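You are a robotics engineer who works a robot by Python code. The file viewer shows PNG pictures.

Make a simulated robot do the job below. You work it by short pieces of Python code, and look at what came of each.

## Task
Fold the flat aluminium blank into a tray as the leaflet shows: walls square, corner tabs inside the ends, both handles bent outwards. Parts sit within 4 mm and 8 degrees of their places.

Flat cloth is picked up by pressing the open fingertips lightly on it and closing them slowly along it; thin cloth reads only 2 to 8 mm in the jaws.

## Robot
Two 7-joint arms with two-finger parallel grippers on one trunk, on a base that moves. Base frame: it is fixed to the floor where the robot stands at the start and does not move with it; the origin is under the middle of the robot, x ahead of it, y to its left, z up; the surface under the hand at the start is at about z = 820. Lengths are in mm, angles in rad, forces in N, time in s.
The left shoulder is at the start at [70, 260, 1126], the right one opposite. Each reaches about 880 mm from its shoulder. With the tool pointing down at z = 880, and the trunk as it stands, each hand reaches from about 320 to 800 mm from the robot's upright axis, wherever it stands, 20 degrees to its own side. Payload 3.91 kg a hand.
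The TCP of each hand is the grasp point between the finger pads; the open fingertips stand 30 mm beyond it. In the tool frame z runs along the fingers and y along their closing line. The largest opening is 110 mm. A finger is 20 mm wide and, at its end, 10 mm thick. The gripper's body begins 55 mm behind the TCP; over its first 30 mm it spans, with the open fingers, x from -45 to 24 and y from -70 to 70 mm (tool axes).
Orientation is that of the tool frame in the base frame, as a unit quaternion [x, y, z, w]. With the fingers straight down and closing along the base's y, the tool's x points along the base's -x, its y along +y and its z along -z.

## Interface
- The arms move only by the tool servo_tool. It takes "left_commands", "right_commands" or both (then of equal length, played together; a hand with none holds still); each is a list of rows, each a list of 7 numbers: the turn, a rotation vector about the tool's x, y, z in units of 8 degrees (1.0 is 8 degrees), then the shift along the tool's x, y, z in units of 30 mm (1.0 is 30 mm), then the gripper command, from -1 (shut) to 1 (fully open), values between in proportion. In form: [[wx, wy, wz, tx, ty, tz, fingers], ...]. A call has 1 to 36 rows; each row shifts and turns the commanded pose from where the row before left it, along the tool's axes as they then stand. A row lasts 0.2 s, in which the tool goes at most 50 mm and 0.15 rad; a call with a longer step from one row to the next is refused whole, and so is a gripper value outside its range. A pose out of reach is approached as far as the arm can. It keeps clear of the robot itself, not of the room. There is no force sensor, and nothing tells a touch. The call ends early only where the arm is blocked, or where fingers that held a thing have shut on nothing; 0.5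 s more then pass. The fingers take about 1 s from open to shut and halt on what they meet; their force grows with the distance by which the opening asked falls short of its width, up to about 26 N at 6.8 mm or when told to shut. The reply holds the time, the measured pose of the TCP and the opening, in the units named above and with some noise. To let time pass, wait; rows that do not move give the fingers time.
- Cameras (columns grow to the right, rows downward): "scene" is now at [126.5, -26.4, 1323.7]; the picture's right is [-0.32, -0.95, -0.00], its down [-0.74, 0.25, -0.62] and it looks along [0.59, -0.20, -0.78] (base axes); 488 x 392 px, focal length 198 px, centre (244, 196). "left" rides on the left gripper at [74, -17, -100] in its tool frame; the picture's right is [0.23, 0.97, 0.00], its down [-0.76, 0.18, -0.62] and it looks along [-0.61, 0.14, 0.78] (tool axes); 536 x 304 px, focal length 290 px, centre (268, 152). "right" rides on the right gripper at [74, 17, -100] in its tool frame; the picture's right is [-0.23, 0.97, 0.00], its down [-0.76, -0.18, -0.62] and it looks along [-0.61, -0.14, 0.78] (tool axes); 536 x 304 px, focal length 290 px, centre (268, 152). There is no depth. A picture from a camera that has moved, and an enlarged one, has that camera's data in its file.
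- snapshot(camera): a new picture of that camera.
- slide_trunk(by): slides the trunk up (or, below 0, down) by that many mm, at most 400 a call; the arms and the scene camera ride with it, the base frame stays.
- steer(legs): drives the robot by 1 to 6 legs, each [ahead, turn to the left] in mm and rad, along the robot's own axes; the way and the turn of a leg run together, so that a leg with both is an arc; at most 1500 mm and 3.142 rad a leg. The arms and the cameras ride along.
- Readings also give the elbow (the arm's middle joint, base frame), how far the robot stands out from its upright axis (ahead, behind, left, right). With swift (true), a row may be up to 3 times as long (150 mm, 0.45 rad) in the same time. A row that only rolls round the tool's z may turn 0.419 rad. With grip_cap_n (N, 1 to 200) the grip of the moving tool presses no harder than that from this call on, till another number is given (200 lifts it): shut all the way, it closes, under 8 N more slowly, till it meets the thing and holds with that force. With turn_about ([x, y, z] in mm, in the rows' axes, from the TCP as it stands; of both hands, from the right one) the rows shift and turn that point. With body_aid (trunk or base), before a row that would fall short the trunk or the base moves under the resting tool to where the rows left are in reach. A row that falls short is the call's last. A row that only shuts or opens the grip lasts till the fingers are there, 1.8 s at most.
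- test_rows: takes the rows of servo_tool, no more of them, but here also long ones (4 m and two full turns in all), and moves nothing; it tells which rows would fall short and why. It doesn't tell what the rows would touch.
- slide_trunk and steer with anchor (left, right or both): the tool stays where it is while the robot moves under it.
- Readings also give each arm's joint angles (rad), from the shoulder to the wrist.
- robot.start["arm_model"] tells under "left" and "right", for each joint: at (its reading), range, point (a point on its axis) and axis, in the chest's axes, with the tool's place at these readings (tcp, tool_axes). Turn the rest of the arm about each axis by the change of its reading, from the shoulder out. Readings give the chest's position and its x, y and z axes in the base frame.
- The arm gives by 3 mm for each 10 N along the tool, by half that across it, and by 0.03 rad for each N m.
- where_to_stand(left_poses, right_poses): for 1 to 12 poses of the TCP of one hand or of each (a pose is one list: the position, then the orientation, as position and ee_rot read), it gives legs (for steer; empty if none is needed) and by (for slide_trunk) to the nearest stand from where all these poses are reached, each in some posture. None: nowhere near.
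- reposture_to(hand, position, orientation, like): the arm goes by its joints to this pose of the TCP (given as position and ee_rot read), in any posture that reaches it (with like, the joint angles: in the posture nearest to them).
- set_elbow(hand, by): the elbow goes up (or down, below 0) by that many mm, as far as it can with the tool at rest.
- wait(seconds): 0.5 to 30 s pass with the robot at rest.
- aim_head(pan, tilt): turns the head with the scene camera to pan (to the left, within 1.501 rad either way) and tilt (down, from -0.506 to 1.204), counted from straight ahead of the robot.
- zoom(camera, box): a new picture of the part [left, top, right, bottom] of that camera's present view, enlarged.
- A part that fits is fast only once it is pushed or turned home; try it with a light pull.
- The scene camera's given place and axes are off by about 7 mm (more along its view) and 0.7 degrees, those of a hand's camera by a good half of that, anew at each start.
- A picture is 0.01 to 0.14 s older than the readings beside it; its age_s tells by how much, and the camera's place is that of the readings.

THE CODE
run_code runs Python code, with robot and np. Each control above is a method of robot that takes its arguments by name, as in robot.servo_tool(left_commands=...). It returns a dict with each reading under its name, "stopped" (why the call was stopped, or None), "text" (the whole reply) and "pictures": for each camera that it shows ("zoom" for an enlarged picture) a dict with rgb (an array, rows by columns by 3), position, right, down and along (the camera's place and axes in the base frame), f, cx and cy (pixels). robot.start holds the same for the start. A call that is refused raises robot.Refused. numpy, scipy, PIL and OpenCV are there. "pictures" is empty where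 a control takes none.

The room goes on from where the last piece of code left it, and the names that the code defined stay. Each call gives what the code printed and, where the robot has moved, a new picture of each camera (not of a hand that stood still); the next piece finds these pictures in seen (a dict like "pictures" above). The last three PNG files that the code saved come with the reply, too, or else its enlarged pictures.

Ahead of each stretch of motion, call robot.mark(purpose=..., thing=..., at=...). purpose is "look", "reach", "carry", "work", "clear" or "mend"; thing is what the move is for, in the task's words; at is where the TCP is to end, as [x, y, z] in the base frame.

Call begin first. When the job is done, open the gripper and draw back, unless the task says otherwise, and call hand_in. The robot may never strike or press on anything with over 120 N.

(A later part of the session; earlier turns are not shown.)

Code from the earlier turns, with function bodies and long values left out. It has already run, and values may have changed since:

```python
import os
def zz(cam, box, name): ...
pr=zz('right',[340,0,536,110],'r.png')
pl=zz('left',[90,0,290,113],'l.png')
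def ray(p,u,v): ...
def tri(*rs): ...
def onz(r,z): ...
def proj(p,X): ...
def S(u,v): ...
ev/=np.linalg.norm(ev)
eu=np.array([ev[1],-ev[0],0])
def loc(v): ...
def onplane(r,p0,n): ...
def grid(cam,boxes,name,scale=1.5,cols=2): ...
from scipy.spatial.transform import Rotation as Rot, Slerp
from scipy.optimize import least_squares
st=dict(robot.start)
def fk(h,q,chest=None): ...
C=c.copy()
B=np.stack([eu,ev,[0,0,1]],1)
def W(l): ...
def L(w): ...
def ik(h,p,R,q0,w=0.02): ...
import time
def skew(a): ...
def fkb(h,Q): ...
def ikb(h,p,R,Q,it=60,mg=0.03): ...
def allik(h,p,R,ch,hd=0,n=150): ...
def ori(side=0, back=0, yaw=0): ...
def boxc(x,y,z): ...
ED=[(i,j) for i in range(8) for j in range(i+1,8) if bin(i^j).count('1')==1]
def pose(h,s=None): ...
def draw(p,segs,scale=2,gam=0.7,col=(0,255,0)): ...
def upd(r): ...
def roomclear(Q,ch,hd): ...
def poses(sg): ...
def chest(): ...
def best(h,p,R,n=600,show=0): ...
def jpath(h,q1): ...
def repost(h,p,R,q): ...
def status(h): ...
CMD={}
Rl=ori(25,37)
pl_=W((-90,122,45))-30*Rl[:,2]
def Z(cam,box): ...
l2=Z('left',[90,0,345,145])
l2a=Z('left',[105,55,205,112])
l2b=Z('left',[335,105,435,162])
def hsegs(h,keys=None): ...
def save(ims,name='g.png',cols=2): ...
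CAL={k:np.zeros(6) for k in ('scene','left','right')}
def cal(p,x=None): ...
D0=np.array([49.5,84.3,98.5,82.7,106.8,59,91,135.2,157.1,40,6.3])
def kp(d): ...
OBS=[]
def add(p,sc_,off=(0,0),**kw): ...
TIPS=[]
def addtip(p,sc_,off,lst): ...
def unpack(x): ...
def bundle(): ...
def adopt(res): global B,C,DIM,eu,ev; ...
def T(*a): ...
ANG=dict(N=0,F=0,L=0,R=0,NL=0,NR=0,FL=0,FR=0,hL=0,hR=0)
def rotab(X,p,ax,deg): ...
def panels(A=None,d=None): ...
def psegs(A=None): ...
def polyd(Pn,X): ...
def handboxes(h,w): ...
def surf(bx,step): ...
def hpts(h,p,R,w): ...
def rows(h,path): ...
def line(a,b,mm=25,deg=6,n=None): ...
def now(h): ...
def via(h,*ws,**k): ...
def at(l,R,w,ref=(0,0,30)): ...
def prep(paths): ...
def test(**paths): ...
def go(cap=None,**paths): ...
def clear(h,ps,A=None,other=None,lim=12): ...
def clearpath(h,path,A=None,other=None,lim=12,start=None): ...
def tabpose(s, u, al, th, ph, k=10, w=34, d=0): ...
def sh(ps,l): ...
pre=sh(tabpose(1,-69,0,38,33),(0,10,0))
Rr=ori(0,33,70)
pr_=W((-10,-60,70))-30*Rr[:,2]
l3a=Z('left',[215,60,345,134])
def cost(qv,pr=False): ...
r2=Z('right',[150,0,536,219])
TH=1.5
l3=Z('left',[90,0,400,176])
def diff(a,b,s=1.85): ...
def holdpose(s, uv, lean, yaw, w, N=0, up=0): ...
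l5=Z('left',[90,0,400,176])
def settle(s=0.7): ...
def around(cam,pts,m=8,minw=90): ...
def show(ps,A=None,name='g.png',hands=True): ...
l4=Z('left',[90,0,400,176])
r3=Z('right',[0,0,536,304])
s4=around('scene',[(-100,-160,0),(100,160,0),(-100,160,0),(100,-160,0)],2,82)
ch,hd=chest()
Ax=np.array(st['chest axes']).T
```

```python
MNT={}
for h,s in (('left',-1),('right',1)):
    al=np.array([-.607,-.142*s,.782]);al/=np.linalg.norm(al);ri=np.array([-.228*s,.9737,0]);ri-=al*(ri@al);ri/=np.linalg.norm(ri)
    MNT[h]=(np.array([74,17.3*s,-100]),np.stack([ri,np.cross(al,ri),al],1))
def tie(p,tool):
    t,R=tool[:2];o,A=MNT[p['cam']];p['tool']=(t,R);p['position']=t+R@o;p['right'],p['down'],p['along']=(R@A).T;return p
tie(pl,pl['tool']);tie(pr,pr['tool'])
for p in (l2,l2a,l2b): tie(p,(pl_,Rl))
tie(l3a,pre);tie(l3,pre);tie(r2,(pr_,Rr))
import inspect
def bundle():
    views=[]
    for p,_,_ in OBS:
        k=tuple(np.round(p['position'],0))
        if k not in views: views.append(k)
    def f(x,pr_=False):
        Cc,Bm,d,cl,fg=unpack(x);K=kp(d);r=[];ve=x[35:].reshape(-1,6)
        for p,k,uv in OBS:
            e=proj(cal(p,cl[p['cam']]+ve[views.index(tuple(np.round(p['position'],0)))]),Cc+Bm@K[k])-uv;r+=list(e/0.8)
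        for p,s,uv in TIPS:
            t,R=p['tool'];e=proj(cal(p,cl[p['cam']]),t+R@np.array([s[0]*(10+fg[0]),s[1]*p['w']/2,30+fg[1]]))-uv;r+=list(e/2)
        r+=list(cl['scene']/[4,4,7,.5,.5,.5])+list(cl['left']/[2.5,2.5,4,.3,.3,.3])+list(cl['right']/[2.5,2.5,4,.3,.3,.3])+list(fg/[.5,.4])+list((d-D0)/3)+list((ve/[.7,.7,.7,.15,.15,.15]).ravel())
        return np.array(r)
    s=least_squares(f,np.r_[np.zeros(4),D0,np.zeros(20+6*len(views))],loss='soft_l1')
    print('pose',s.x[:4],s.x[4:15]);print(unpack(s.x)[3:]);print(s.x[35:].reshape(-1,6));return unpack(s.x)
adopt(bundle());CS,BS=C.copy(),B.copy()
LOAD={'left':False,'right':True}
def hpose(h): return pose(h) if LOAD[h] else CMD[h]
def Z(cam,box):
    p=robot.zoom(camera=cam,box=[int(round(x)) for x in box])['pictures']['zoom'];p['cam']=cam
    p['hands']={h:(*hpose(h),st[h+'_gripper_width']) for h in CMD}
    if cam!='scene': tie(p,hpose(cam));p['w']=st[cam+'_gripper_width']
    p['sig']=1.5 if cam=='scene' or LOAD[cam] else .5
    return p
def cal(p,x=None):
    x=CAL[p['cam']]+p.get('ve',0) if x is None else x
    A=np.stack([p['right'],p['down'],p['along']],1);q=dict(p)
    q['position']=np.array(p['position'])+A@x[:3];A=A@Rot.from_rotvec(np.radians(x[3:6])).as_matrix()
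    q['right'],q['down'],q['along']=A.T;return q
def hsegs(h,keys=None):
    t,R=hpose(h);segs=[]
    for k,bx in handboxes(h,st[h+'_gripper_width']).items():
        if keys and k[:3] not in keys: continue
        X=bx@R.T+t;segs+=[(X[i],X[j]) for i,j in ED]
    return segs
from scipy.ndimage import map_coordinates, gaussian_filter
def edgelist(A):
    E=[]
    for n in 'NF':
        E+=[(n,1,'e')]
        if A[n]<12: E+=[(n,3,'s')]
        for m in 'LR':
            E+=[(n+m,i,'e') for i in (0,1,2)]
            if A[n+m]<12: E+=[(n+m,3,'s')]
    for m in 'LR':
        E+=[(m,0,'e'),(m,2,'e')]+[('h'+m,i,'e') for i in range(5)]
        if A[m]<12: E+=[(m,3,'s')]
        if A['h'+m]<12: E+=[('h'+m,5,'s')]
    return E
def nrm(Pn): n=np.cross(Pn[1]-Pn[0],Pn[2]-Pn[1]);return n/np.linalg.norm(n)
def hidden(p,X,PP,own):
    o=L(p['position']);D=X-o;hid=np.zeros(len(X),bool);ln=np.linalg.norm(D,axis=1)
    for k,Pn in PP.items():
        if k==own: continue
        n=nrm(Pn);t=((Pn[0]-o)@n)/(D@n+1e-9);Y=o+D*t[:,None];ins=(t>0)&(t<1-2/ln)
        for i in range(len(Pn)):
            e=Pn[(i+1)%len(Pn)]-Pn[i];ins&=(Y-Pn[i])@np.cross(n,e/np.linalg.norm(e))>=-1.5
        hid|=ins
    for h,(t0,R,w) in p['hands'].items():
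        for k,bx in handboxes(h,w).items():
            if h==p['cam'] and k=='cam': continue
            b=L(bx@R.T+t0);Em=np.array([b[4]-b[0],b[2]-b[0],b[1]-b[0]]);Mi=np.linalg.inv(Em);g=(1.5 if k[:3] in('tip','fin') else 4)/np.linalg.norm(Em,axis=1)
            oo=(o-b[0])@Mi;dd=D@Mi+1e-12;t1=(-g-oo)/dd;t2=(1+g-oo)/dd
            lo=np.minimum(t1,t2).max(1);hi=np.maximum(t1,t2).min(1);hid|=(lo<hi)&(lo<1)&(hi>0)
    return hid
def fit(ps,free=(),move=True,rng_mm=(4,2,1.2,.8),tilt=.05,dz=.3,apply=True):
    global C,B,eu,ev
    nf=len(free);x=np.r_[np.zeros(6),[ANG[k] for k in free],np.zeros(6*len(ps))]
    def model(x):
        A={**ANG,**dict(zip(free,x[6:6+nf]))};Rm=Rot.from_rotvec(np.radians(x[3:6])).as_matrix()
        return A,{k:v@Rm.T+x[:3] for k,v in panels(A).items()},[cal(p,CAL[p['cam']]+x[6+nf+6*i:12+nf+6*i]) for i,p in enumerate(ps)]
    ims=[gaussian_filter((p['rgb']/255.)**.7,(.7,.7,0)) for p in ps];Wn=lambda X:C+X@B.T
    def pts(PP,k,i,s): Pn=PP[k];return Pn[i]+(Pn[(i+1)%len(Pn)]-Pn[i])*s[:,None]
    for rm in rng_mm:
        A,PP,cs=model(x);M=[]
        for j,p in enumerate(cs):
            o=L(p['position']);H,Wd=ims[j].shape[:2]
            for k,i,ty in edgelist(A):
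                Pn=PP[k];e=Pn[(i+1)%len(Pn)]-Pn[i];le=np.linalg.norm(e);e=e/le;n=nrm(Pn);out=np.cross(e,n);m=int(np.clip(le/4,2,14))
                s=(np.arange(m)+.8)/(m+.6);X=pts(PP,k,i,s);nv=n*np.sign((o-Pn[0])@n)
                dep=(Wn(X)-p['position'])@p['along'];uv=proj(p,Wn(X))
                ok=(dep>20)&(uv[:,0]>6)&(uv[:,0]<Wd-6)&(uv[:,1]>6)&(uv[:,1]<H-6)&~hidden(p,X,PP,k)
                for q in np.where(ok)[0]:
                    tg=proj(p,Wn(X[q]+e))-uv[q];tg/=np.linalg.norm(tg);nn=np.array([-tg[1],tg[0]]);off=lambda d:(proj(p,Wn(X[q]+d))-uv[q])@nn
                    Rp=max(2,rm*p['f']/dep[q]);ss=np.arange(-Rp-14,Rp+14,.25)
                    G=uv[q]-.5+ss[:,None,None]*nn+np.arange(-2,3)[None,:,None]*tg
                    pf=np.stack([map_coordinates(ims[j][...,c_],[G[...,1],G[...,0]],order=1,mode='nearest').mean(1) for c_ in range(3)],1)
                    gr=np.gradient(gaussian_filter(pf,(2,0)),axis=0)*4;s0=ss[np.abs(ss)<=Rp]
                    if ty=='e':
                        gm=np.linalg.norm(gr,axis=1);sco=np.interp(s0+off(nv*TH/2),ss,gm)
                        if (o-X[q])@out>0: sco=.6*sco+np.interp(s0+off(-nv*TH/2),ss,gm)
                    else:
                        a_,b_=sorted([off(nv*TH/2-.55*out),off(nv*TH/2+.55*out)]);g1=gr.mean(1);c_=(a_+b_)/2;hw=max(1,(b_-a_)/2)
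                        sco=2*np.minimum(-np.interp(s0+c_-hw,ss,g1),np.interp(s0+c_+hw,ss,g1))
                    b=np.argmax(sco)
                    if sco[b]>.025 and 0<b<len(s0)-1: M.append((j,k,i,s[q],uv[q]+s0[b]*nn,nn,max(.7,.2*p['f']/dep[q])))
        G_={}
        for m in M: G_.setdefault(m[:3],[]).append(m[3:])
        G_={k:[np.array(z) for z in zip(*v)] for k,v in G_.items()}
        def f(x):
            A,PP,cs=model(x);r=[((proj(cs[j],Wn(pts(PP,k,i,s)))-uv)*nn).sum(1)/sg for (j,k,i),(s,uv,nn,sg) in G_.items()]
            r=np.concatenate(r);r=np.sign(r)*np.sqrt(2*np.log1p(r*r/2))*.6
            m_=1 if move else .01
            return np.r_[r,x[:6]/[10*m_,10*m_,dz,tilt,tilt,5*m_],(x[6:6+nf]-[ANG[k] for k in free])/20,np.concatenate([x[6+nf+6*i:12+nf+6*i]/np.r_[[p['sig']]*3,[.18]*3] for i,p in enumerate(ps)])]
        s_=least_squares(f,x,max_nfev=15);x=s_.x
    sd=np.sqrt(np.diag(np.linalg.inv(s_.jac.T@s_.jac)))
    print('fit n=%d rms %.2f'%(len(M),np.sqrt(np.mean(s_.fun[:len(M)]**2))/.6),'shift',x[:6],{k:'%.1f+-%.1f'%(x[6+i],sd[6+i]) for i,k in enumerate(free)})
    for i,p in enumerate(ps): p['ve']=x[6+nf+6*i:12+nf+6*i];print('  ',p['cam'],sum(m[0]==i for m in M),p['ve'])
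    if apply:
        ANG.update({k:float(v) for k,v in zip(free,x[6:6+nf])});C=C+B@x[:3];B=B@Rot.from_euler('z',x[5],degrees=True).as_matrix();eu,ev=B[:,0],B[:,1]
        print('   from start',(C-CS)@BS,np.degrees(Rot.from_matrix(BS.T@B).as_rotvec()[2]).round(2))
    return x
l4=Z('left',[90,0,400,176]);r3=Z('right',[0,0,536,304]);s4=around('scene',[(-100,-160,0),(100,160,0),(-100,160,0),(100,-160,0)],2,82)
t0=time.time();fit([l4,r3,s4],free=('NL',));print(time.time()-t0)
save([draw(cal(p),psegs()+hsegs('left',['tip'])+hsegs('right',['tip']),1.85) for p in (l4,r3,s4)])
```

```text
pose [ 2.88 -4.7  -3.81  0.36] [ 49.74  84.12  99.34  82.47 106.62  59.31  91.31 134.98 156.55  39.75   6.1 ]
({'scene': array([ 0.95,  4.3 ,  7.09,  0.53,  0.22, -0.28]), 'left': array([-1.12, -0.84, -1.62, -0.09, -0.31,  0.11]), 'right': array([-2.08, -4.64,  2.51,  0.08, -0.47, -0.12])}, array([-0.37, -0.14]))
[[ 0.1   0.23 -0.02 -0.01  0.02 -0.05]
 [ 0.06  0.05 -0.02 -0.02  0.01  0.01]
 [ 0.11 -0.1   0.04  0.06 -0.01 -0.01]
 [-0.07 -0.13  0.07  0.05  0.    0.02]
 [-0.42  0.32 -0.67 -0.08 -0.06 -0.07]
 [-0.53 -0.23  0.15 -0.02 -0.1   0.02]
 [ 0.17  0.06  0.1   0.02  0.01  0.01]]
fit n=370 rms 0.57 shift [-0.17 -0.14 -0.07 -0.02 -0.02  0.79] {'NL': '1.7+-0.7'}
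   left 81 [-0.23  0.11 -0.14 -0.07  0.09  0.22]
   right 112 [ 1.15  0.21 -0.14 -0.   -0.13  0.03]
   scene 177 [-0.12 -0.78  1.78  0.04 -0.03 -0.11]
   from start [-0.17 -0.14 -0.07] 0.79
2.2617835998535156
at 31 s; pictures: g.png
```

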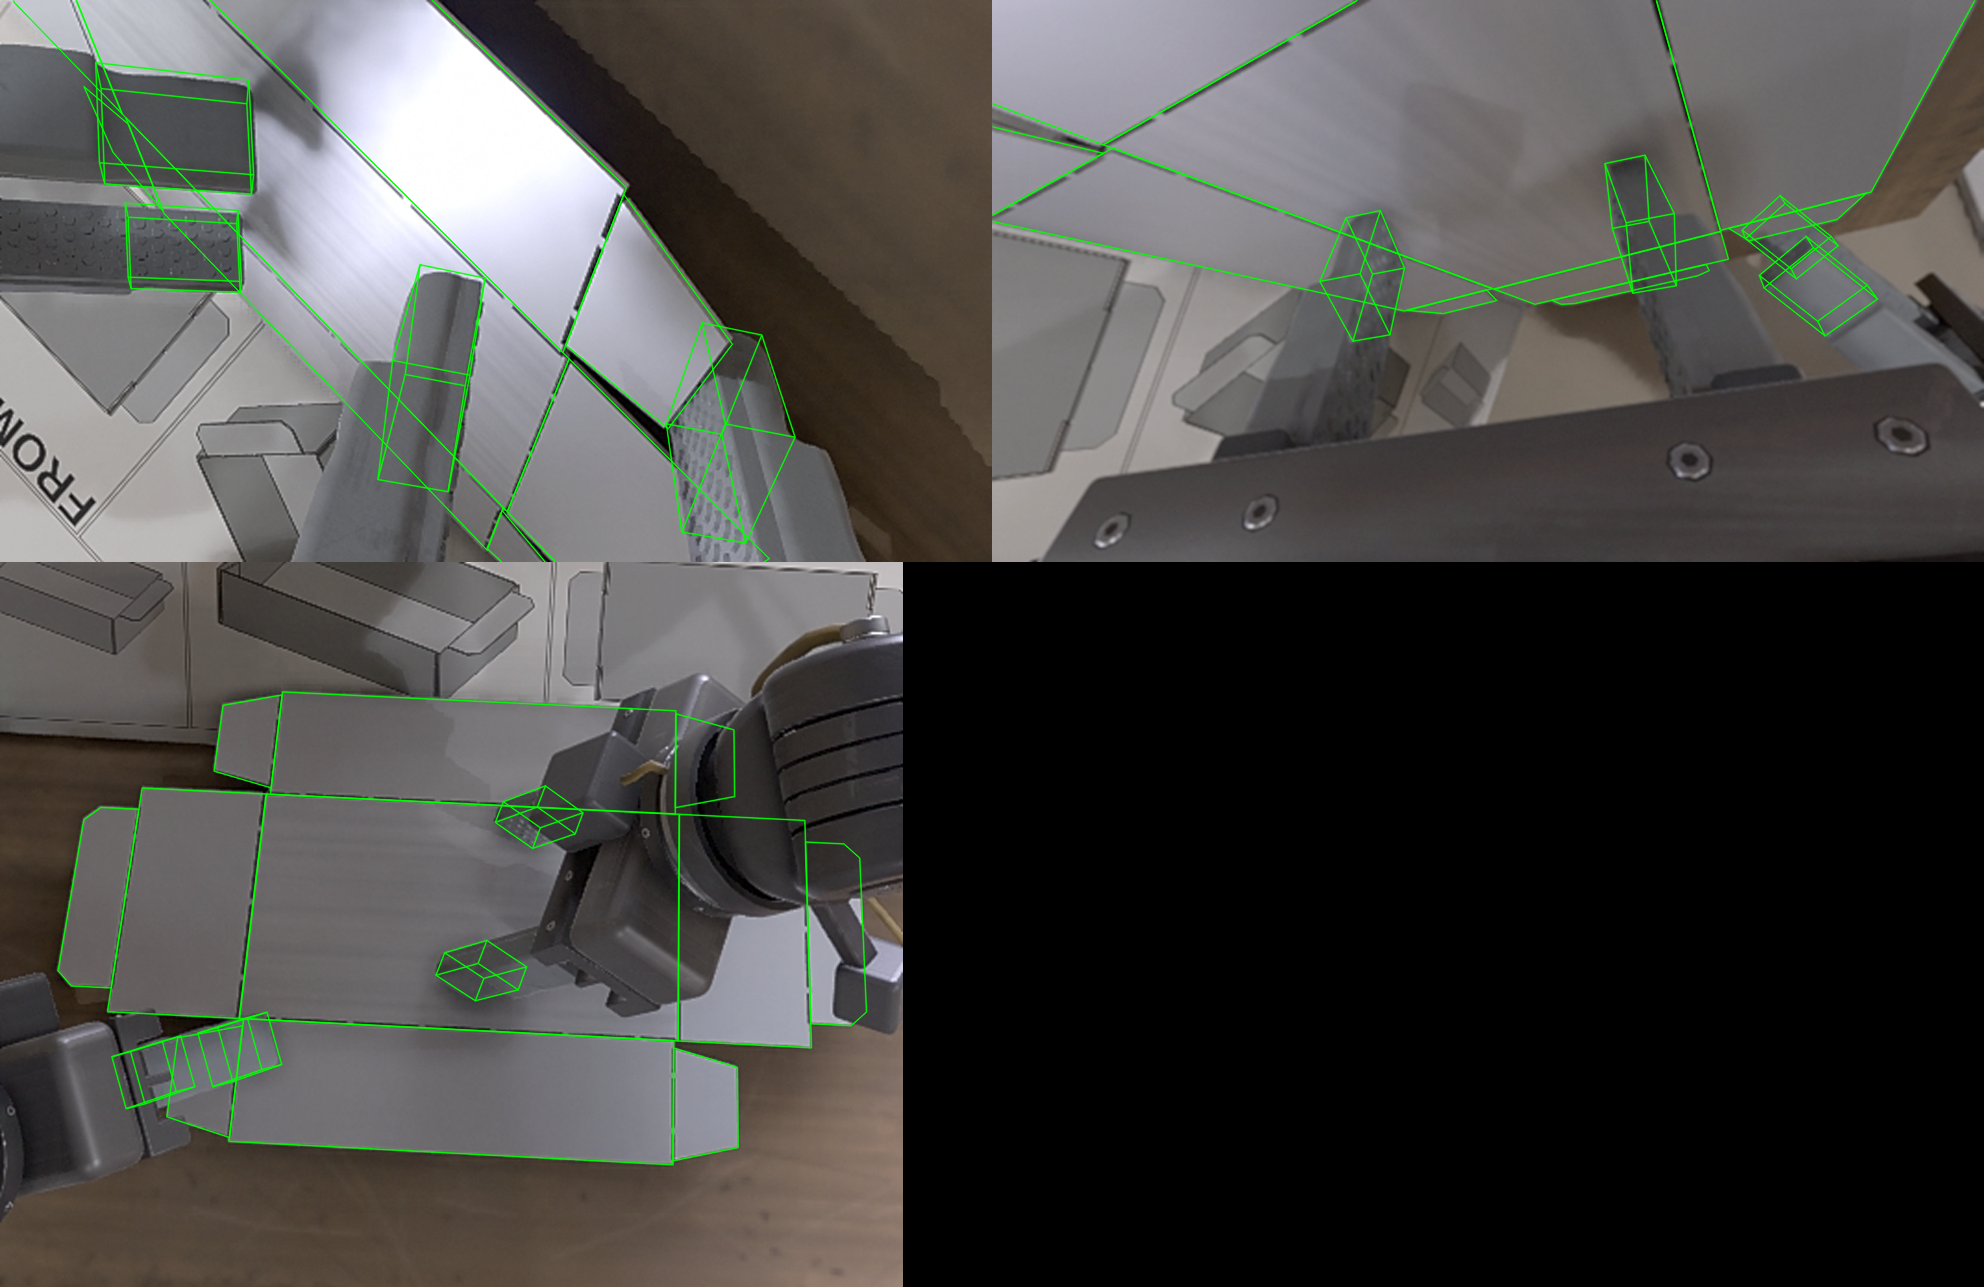

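```python
def flappose(s,u,al,th,ph,k,w,hinge,Lt,d=0):
    # outer pad on a flap that hinges along u: on its free edge, or (past flat) with the pad's lowest corner on its face
    a=np.radians(al);t=np.radians(th);e=np.array([np.sin(t),np.cos(t)]);c_=9.5*np.sin(np.radians(ph))
    pt=lambda r:np.array([hinge,-TH/2])+r*np.array([np.cos(a),np.sin(a)])+TH/2*np.array([np.sin(a),-np.cos(a)])
    F=pt(Lt)-k*e if al<=90-th else pt(Lt-k-c_)+c_*e
    F=F-d*np.array([np.cos(t),-np.sin(t)])
    return at((u,s*F[0],F[1]),ori(s*th,ph),w,(0,s*w/2,30))
def tabpose(s,u,al,th,ph,k=10,w=34,d=0): return flappose(s,u,al,th,ph,k,w,DIM[3],DIM[4]-DIM[3],d)
t,R=CMD['left'];print('tab edge in tool',R.T@(W((-75,DIM[4],-TH))-t))
def look(free,pts,cams=('left','right','scene'),name='g.png',raw=(),**k):
    global PS
    PS=[around(c_,pts,6,82 if c_=='scene' else 150) for c_ in cams];x=fit(PS,free,**k)
    hs=hsegs('left',['tip'])+hsegs('right',['tip'])
    save([draw(cal(p),psegs()+hs,1.5 if p['cam']!='scene' else 1.17) for p in PS]+[draw(p,[],1.5 if p['cam']!='scene' else 1.17) for p in PS if p['cam'] in raw],name);return x
ALL=[(su*100,sv*110,z) for su in(1,-1) for sv in(1,-1) for z in (0,25)]+[(0,157,0),(0,-157,0)]
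pa=[tabpose(1,-68,a,th,33,k) for a,th,k in ((8,38,7),(17,38,7),(27,37,7),(38,35,6.5),(49,32,6),(60,27,5))]
robot.mark(purpose='work',thing='near left corner tab',at=pa[-1][0].round().tolist())
go(left=pa);ANG['NL']=55
look(('NL','N'),[(-100,-30,0),(-100,110,0),(100,110,25),(50,-85,0),(0,157,0)],raw=('left',))
```

```text
tab edge in tool [ 4.11 18.31 20.73]
left t 32.4 tip [-68.9  80.4  21.9] err [-1.1  2.5 -1.2] [ 0.  -0.2  0.3] w 35.5 q [-0.27 -0.11  0.02  1.92 -0.58 -0.95  0.69] elbow [-485.  199.  195.] clear 87
right t 32.4 tip [ 3.3 -8.6  6.3] err [ 0.6 -1.   8.4] [ 0.4 -0.1  0. ] w 60.5 q [ 0.64  0.26 -1.11  1.31 -0.8  -0.41  0.62] elbow [-197. -361.  274.] 
{"left joints allow a turn about the tool's z of": [5.236, -0.175]}
fit n=350 rms 0.50 shift [-0.43 -1.58 -0.03  0.   -0.   -0.06] {'NL': '51.9+-0.9', 'N': '1.6+-0.3'}
   left 97 [ 0.02  0.21 -0.02 -0.18  0.25  0.01]
   right 95 [ 0.98 -0.21 -1.62 -0.02 -0.25 -0.11]
   scene 158 [ 0.23 -0.52  1.45  0.03  0.07 -0.06]
   from start [-0.58 -1.72 -0.1 ] 0.73
at 32 s; pictures: scene, left, g.png
```

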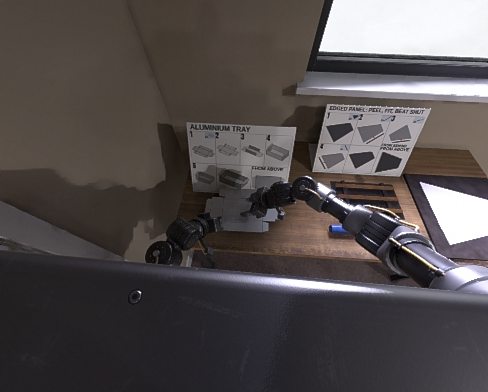

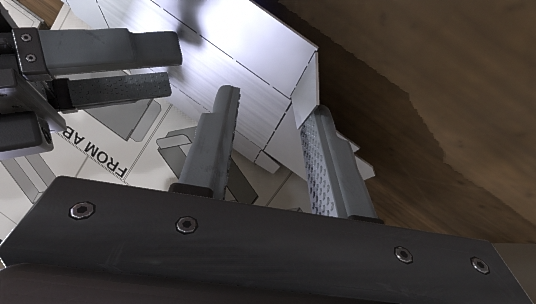

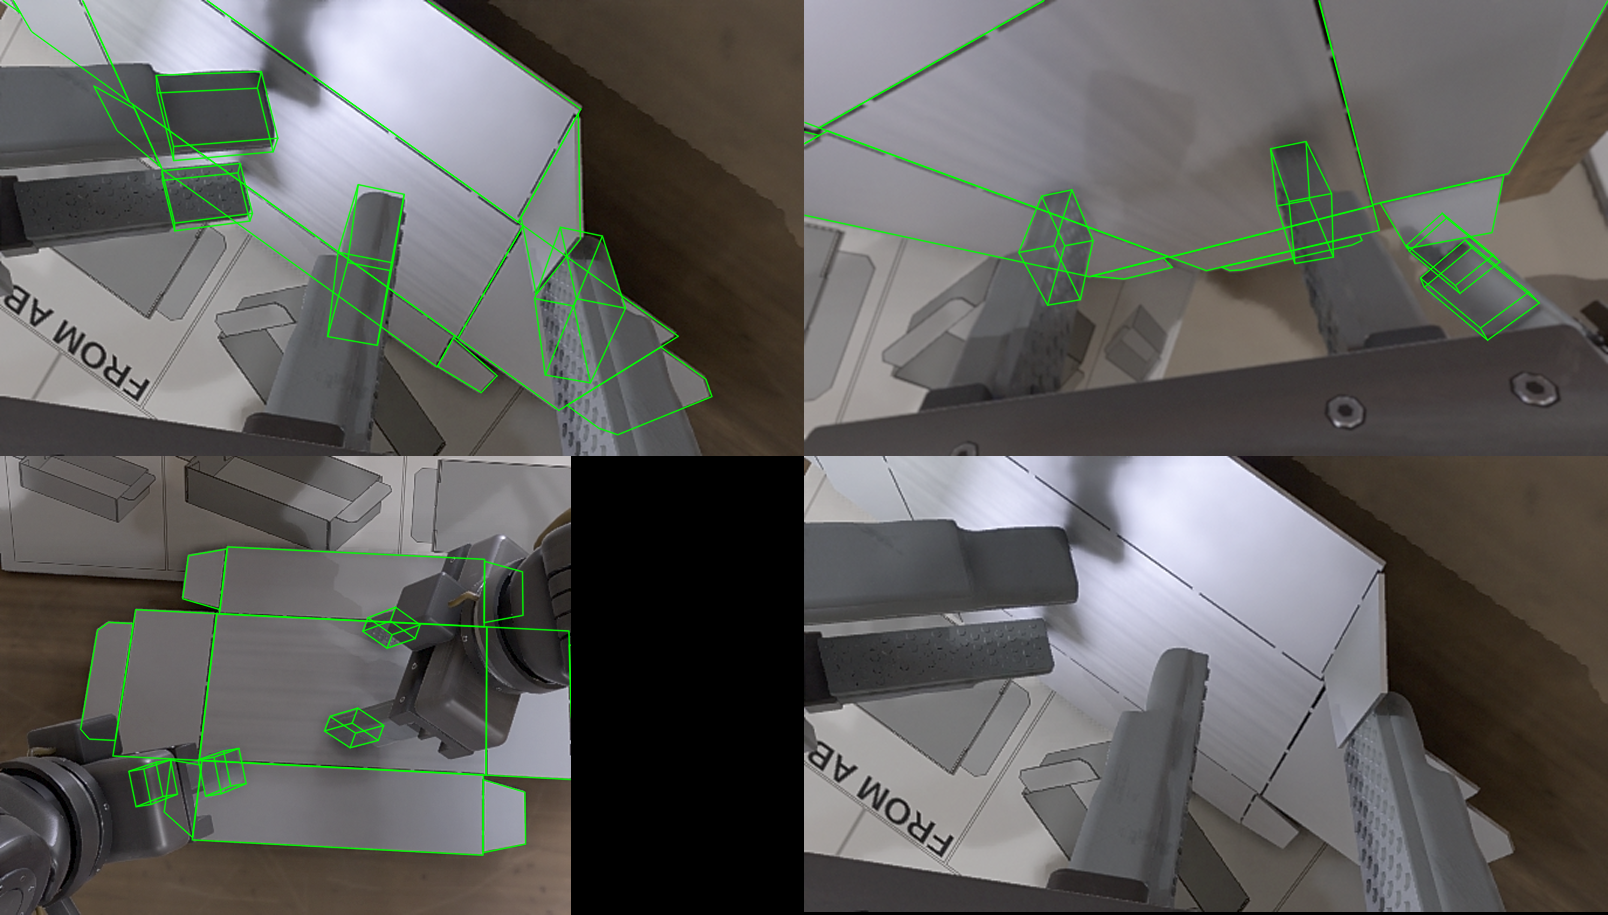

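```python
pa=[tabpose(1,-68,a,th,33,k) for a,th,k in ((67,22,5),(77,17,4.5),(87,13,4),(95,12,4))]
robot.mark(purpose='work',thing='near left corner tab',at=pa[-1][0].round().tolist())
go(left=pa);ANG['NL']=90
look(('NL','N'),[(-100,-30,0),(-100,110,0),(100,110,25),(50,-85,0),(0,157,0)],raw=('left',))
```

```text
left t 33.6 tip [-68.1  68.5  23.8] err [-0.3  1.9  1. ] [ 0.4 -0.3  0.2] w 35.5 q [-0.24 -0.06 -0.45  1.92  0.46 -1.07 -0.01] elbow [-476.  205.  192.] clear 98
right t 33.6 tip [ 2.1 -6.6  6.8] err [-1.  -0.5  8.8] [ 0.4 -0.1  0. ] w 60.5 q [ 0.64  0.26 -1.11  1.31 -0.8  -0.41  0.62] elbow [-195. -360.  275.] 
{"left joints allow a turn about the tool's z of": [6.283, -0.175]}
fit n=363 rms 0.51 shift [-0.45  0.39 -0.12 -0.02  0.   -0.04] {'NL': '87.4+-0.8', 'N': '0.5+-0.3'}
   left 119 [-0.02  0.38 -0.19 -0.28  0.3   0.35]
   right 95 [-0.17 -0.3  -0.94  0.06 -0.25 -0.12]
   scene 149 [ 0.05 -0.38  0.97  0.01  0.04 -0.03]
   from start [-1.03 -1.33 -0.21] 0.69
at 34 s; pictures: scene, left, g.png
```

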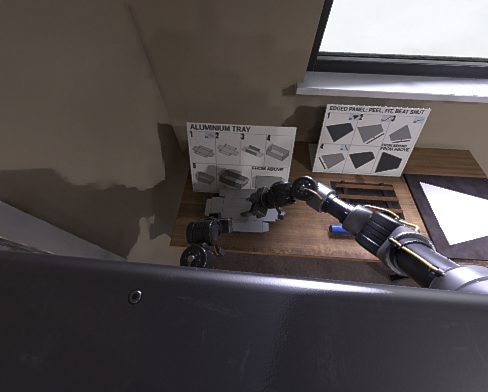

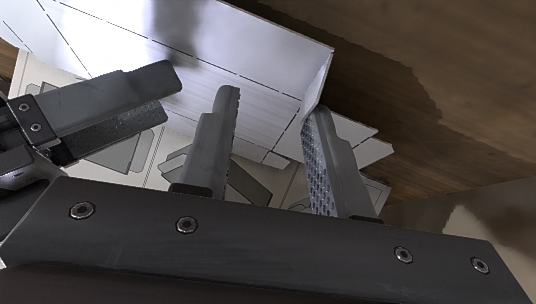

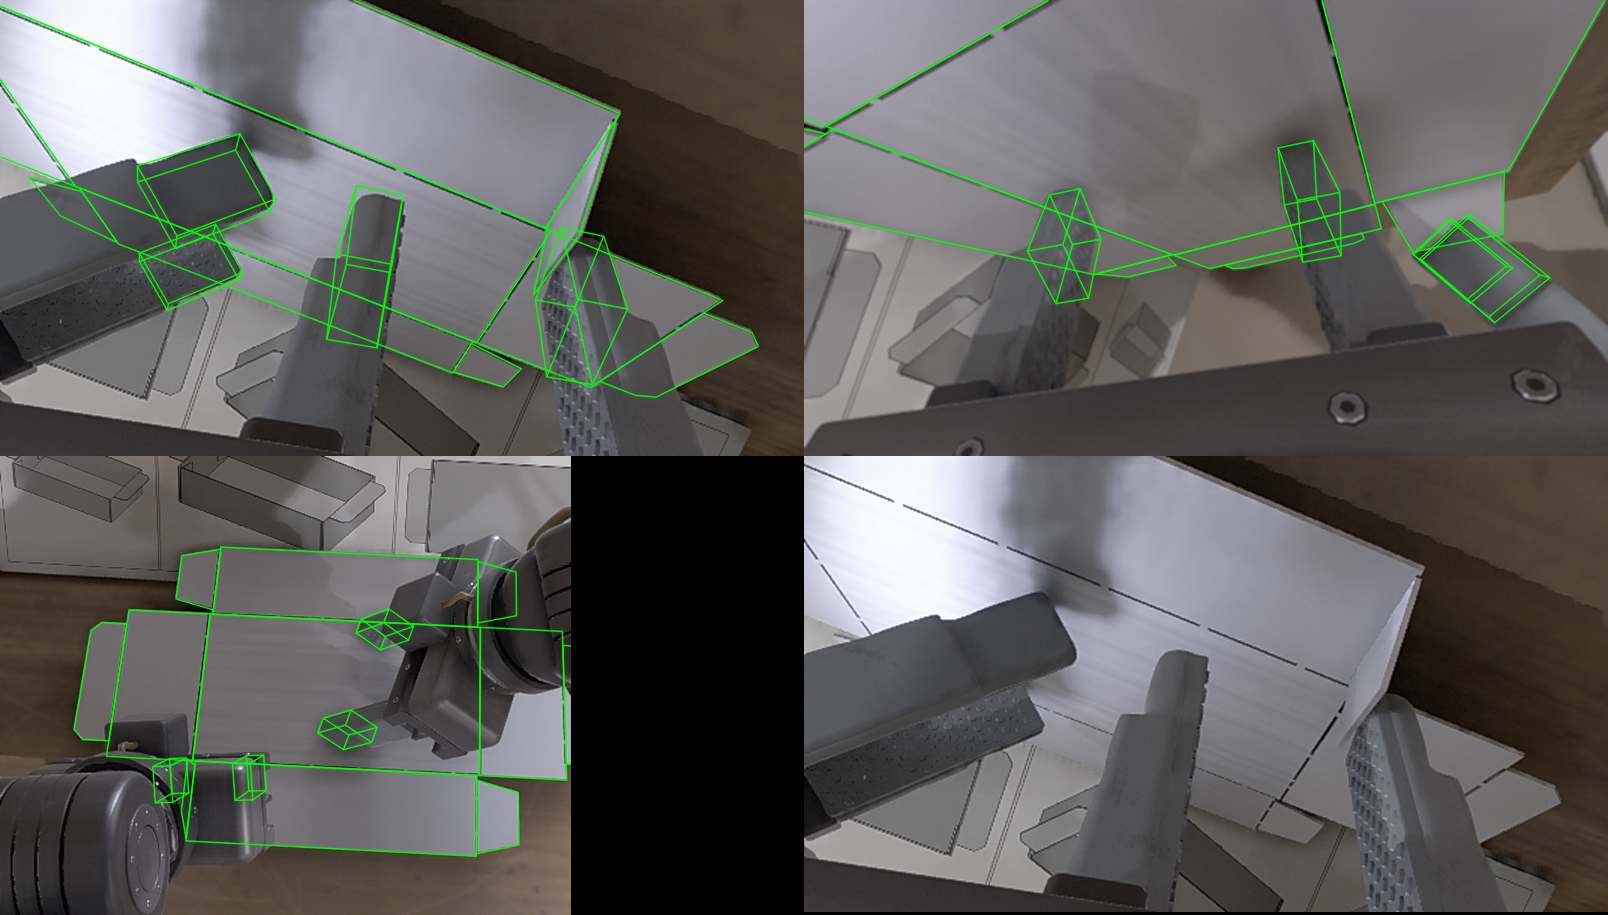

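```python
NLP=[(-100,-30,0),(-100,110,0),(100,110,25),(50,-85,0),(0,157,0)]
a=now('left');go(left=[sh(a,(0,-1.9,0))]);ANG['NL']=93
look(('NL','N'),NLP,name='a1.png',raw=('left',))
a=now('left');robot.mark(purpose='clear',thing='near left corner tab',at=sh(a,(0,7,3))[0].round().tolist())
go(left=[sh(a,(0,4,0)),sh(a,(0,7,3))]);ANG['NL']=90
look(('NL','N'),NLP,raw=('left',));os.remove('a1.png')
```

```text
left t 34.2 tip [-66.9  66.3  23.2] err [0.6 2.1 0.3] [ 0.4 -0.2  0.1] w 35.5 q [-0.23 -0.06 -0.45  1.92  0.47 -1.07 -0.02] elbow [-475.  201.  191.] clear 98
right t 34.2 tip [ 2.5 -7.   6.9] err [-1.  -0.5  8.8] [ 0.4 -0.1  0. ] w 60.5 q [ 0.64  0.26 -1.11  1.31 -0.8  -0.41  0.62] elbow [-195. -360.  275.] 
{"left joints allow a turn about the tool's z of": [6.283, -0.175]}
fit n=371 rms 0.53 shift [-0.02  0.07 -0.12 -0.02 -0.    0.06] {'NL': '95.2+-0.7', 'N': '0.6+-0.3'}
   left 125 [-0.03  0.39 -0.2  -0.2   0.28  0.35]
   right 98 [-0.13 -0.39 -0.94  0.05 -0.24 -0.15]
   scene 148 [ 0.05 -0.4   1.1   0.    0.03 -0.05]
   from start [-1.05 -1.26 -0.33] 0.76
left t 35.1 tip [-67.6  70.7  27.1] err [-0.2 -0.4  1. ] [ 0.2 -0.2  0. ] w 35.1 q [-0.24 -0.05 -0.43  1.94  0.44 -1.08 -0.  ] elbow [-477.  205.  191.] clear 98
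right t 35.1 tip [ 2.5 -7.1  7. ] err [-1.  -0.5  8.8] [ 0.4 -0.1  0. ] w 60.5 q [ 0.64  0.26 -1.11  1.31 -0.8  -0.41  0.62] elbow [-195. -360.  275.] 
{"left joints allow a turn about the tool's z of": [6.109, -0.175]}
fit n=351 rms 0.54 shift [ 0.76  0.7  -0.07 -0.    0.01  0.04] {'NL': '96.3+-0.9', 'N': '0.9+-0.3'}
   left 115 [-0.06  0.27 -0.32 -0.13  0.01  0.18]
   right 91 [-0.61 -0.33 -0.12  0.   -0.14 -0.22]
   scene 145 [-0.17 -0.71  1.68  0.03  0.01 -0.08]
   from start [-0.31 -0.55 -0.41] 0.79
at 35 s; pictures: scene, left, g.png
```

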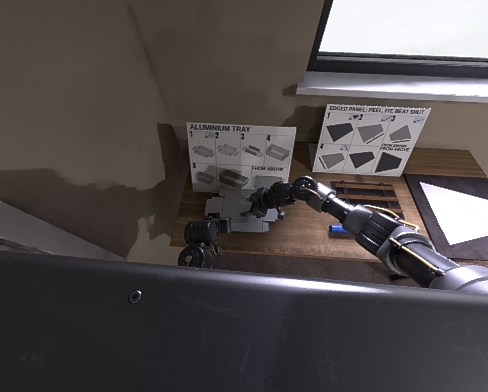

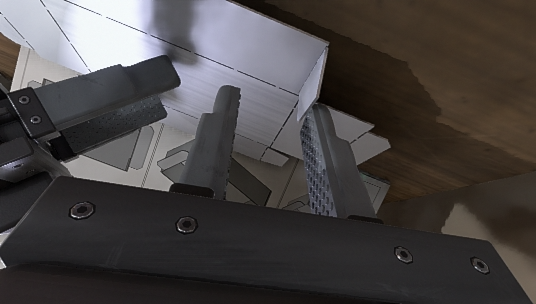

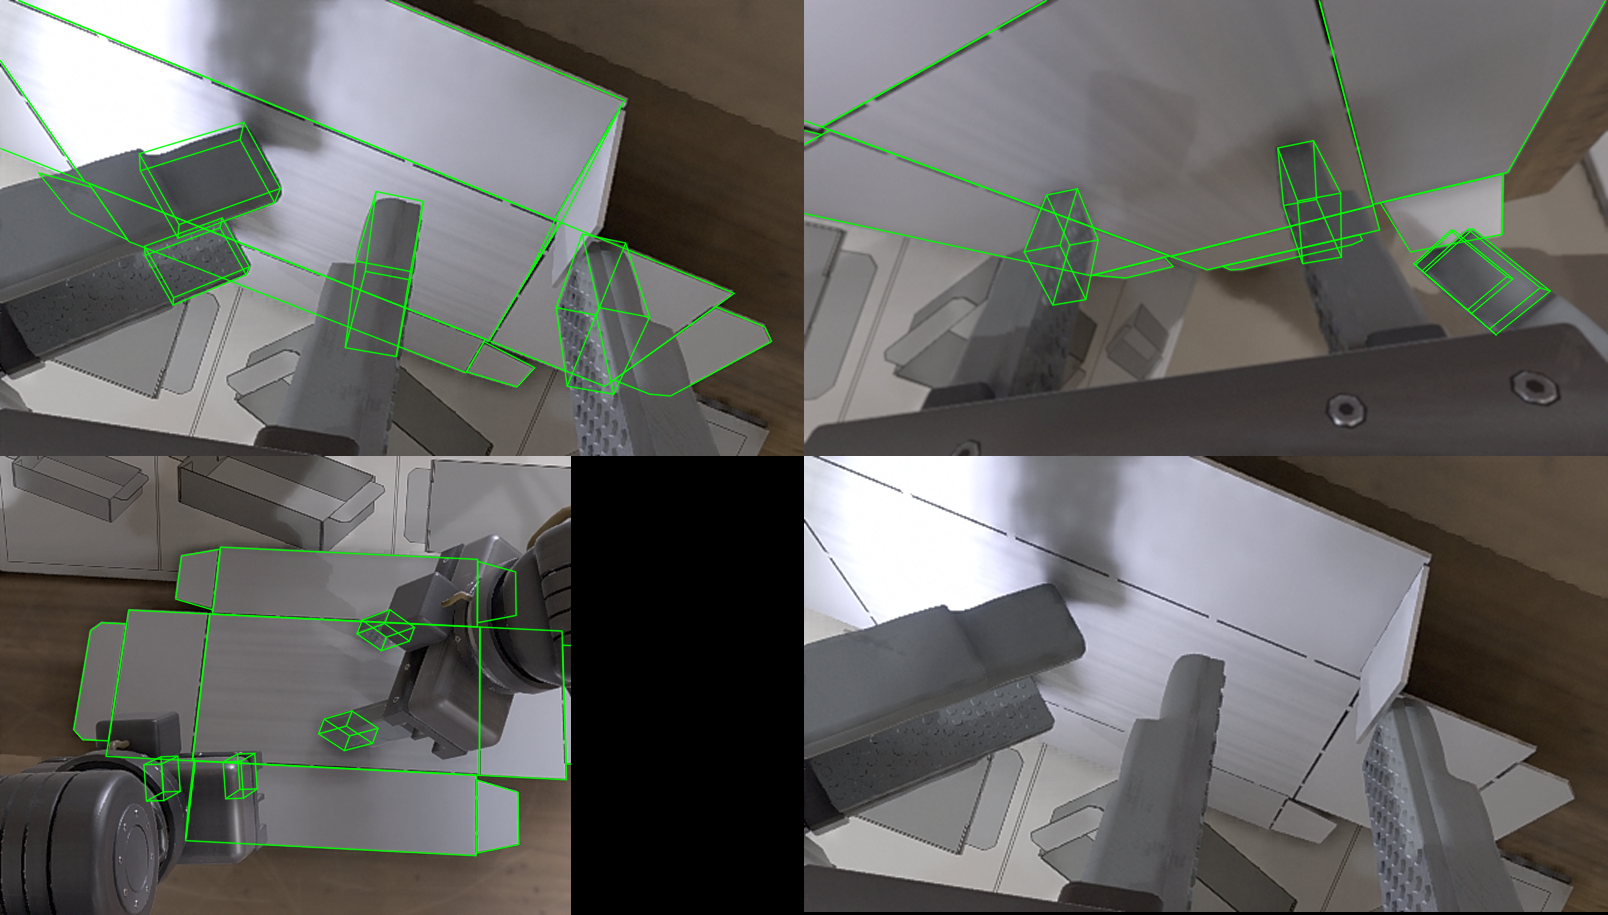

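```python
def scan(ps,key,lo,hi,step=.5):
    parts={'N':['N','NL','NR'],'F':['F','FL','FR'],'L':['L','hL'],'R':['R','hR']}.get(key,[key])
    an=np.arange(lo,hi+.01,step);tot=np.zeros(len(an))
    for p0 in ps:
        p=cal(p0);im=gaussian_filter((p['rgb']/255.)**.7,(1,1,0));gy,gx=np.gradient(im,axis=(0,1));o=L(p['position']);H,Wd=im.shape[:2]
        for ia,a in enumerate(an):
            A={**ANG,key:a};PP=panels(A);v=[]
            for k,i,ty in edgelist(A):
                if k not in parts or ty!='e': continue
                Pn=PP[k];e=Pn[(i+1)%len(Pn)]-Pn[i];le=np.linalg.norm(e);X=Pn[i]+np.linspace(.15,.85,int(np.clip(le/3,3,20)))[:,None]*e;e=e/le
                X=X[~hidden(p,X,PP,k)]
                if not len(X): continue
                n=nrm(Pn);nv=n*np.sign((o-Pn[0])@n);two=(o-X[0])@np.cross(e,n)>0
                for sg in ((1,-1) if two else (1,)):
                    Y=C+(X+sg*nv*TH/2)@B.T;uv=proj(p,Y);tg=proj(p,Y+B@e)-uv;tg/=np.linalg.norm(tg,axis=1)[:,None]
                    ok=(uv[:,0]>2)&(uv[:,0]<Wd-2)&(uv[:,1]>2)&(uv[:,1]<H-2)&((Y-p['position'])@p['along']>20);co=[uv[ok,1]-.5,uv[ok,0]-.5]
                    g=np.stack([-tg[ok,1]*map_coordinates(gx[...,c_],co,order=1)+tg[ok,0]*map_coordinates(gy[...,c_],co,order=1) for c_ in range(3)],1)
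                    v+=list(np.sqrt(np.linalg.norm(g,axis=1)))
            if len(v)>3: tot[ia]+=np.mean(v)
    pk=[i for i in range(1,len(an)-1) if tot[i]>=tot[i-1] and tot[i]>tot[i+1]];pk.sort(key=lambda i:-tot[i])
    print('scan',key,[(float(an[i]),round(float(tot[i]),3)) for i in pk[:3]]);return float(an[np.argmax(tot)])
def look(free,pts,cams=('left','right','scene'),name='g.png',raw=(),sc={},near=None,**k):
    global PS
    PS=[around(c_,pts,6,82 if c_=='scene' else 150) for c_ in cams]
    if near: PS.append(around(near[0],np.vstack([panels()[q] for q in near[1:]]),14,100))
    if sc:
        import io,contextlib
        with contextlib.redirect_stdout(io.StringIO()): fit(PS,[q for q in free if q not in sc],**k)
        for q,(lo,hi) in sc.items(): ANG[q]=scan(PS,q,lo,hi)
        k['rng_mm']=(1.5,1,.8)
    x=fit(PS,free,**k);hs=hsegs('left',['tip'])+hsegs('right',['tip']);f_=lambda p:1.23 if p['cam']!='scene' else .955
    save([draw(cal(p),psegs()+hs,f_(p)) for p in PS]+[draw(p,[],f_(p)) for p in PS if p['cam'] in raw],name,3);return x
look(('NL','N'),NLP,raw=('left',),sc={'NL':(70,105)},near=('left','NL'));
```

```text
scan NL [(78.5, 0.824), (94.0, 0.678), (83.0, 0.677)]
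fit n=384 rms 0.48 shift [ 0.22  0.96 -0.11 -0.01  0.   -0.15] {'NL': '80.6+-0.6', 'N': '0.8+-0.2'}
   left 120 [-0.39  0.08 -0.32 -0.17  0.16  0.2 ]
   right 88 [-0.32 -0.31  0.49  0.01 -0.24 -0.18]
   scene 144 [-0.44 -0.64  2.01  0.03 -0.02 -0.07]
   left 32 [ 0.19  0.28 -0.06 -0.06 -0.06  0.08]
   from start [-0.21  0.01 -0.59] 0.8
at 35 s; pictures: g.png
```

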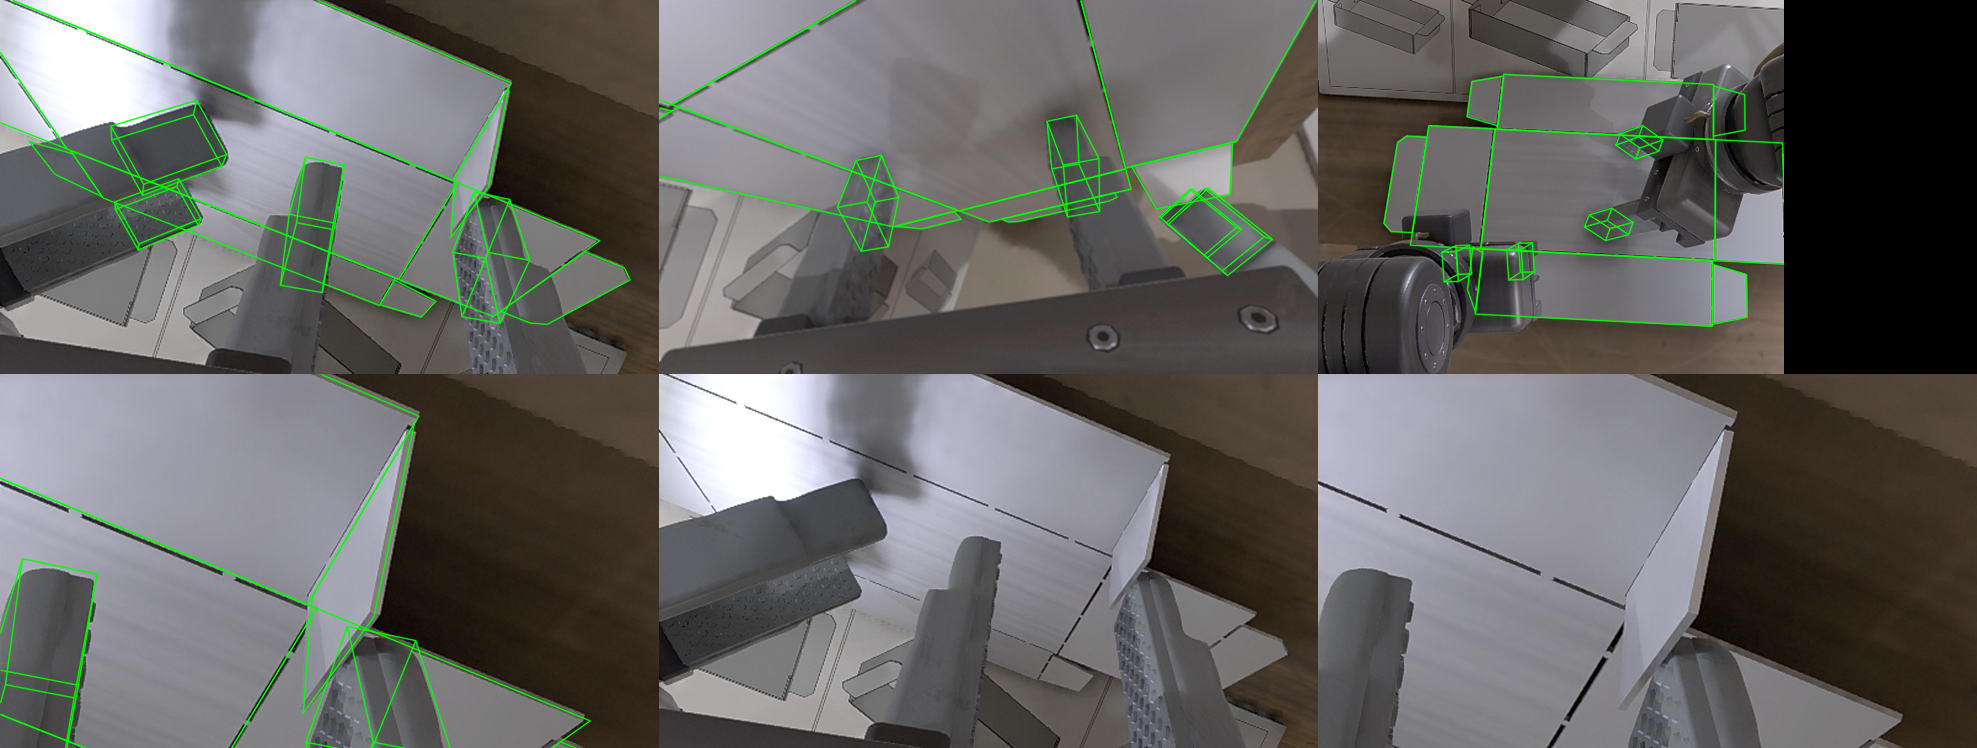

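```python
a=now('left');pa=[sh(a,(0,-5,-3)),sh(a,(0,-8,-3.2)),sh(a,(0,-9.6,-3.5))]
robot.mark(purpose='work',thing='near left corner tab',at=pa[-1][0].round().tolist())
go(left=pa);LOAD['left']=True;ANG['NL']=104
look(('NL','N'),NLP,name='a1.png',raw=('left',),sc={'NL':(92,115)},near=('left','NL'),move=False,dz=.02)
a=now('left');pa=[sh(a,(0,6,1)),sh(a,(0,10,8)),sh(a,(6,13,22))]
robot.mark(purpose='clear',thing='near left corner tab',at=pa[-1][0].round().tolist())
go(left=pa);LOAD['left']=False;ANG['NL']=90
look(('NL','N'),NLP,raw=('left',),sc={'NL':(78,105)},near=('left','NL'));
```

```text
left t 36.1 tip [-70.5  61.1  23.1] err [-2.3  0.7  0.3] [ 0.4 -0.2  0.1] w 35.5 q [-0.24 -0.06 -0.46  1.92  0.49 -1.06 -0.03] elbow [-476.  203.  194.] clear 101
right t 36.1 tip [ 1.6 -8.3  7.3] err [-1.1 -0.4  8.8] [ 0.4 -0.1  0. ] w 60.5 q [ 0.64  0.26 -1.11  1.31 -0.8  -0.41  0.62] elbow [-196. -361.  275.] 
{"left joints allow a turn about the tool's z of": [6.283, -0.175]}
scan NL [(107.0, 0.913), (104.0, 0.87), (102.0, 0.616)]
fit n=389 rms 0.50 shift [-0.01 -0.01  0.    0.01 -0.01  0.01] {'NL': '103.6+-0.4', 'N': '-2.2+-0.3'}
   left 125 [0.18 0.37 0.66 0.01 0.2  0.07]
   right 85 [-0.47 -0.18  0.4   0.05 -0.21 -0.12]
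   scene 146 [-0.35 -0.59  1.58  0.03 -0.02 -0.05]
   left 33 [ 0.76  0.51  0.32  0.07 -0.02 -0.02]
   from start [-0.24 -0.01 -0.59] 0.8
left t 37.3 tip [-62.6  70.7  44.5] err [-0.4 -2.6 -0.3] [ 0.1 -0.2 -0. ] w 34.4 q [-0.21 -0.05 -0.45  1.98  0.51 -1.14 -0.04] elbow [-468.  208.  191.] clear 92
right t 37.3 tip [ 1.7 -8.3  7.3] err [-1.  -0.5  8.8] [ 0.5 -0.2  0.2] w 60.5 q [ 0.64  0.26 -1.11  1.31 -0.8  -0.4   0.62] elbow [-196. -361.  275.] 
{"left joints allow a turn about the tool's z of": [6.283, -0.175]}
scan NL [(90.0, 0.448), (87.0, 0.402), (85.0, 0.359)]
fit n=344 rms 0.56 shift [ 0.3   0.9   0.05  0.02 -0.01 -0.06] {'NL': '92.5+-0.7', 'N': '-1.5+-0.7'}
   left 105 [-0.07 -0.11 -0.18  0.03 -0.09  0.02]
   right 81 [-0.98  0.55  0.41  0.13 -0.11  0.1 ]
   scene 134 [-0.5  -0.34  1.25  0.07 -0.02 -0.12]
   left 24 [ 0.07 -0.04 -0.02  0.01  0.04 -0.01]
   from start [ 0.19  0.15 -0.34] 0.95
at 38 s; pictures: scene, left, a1.png, g.png
```

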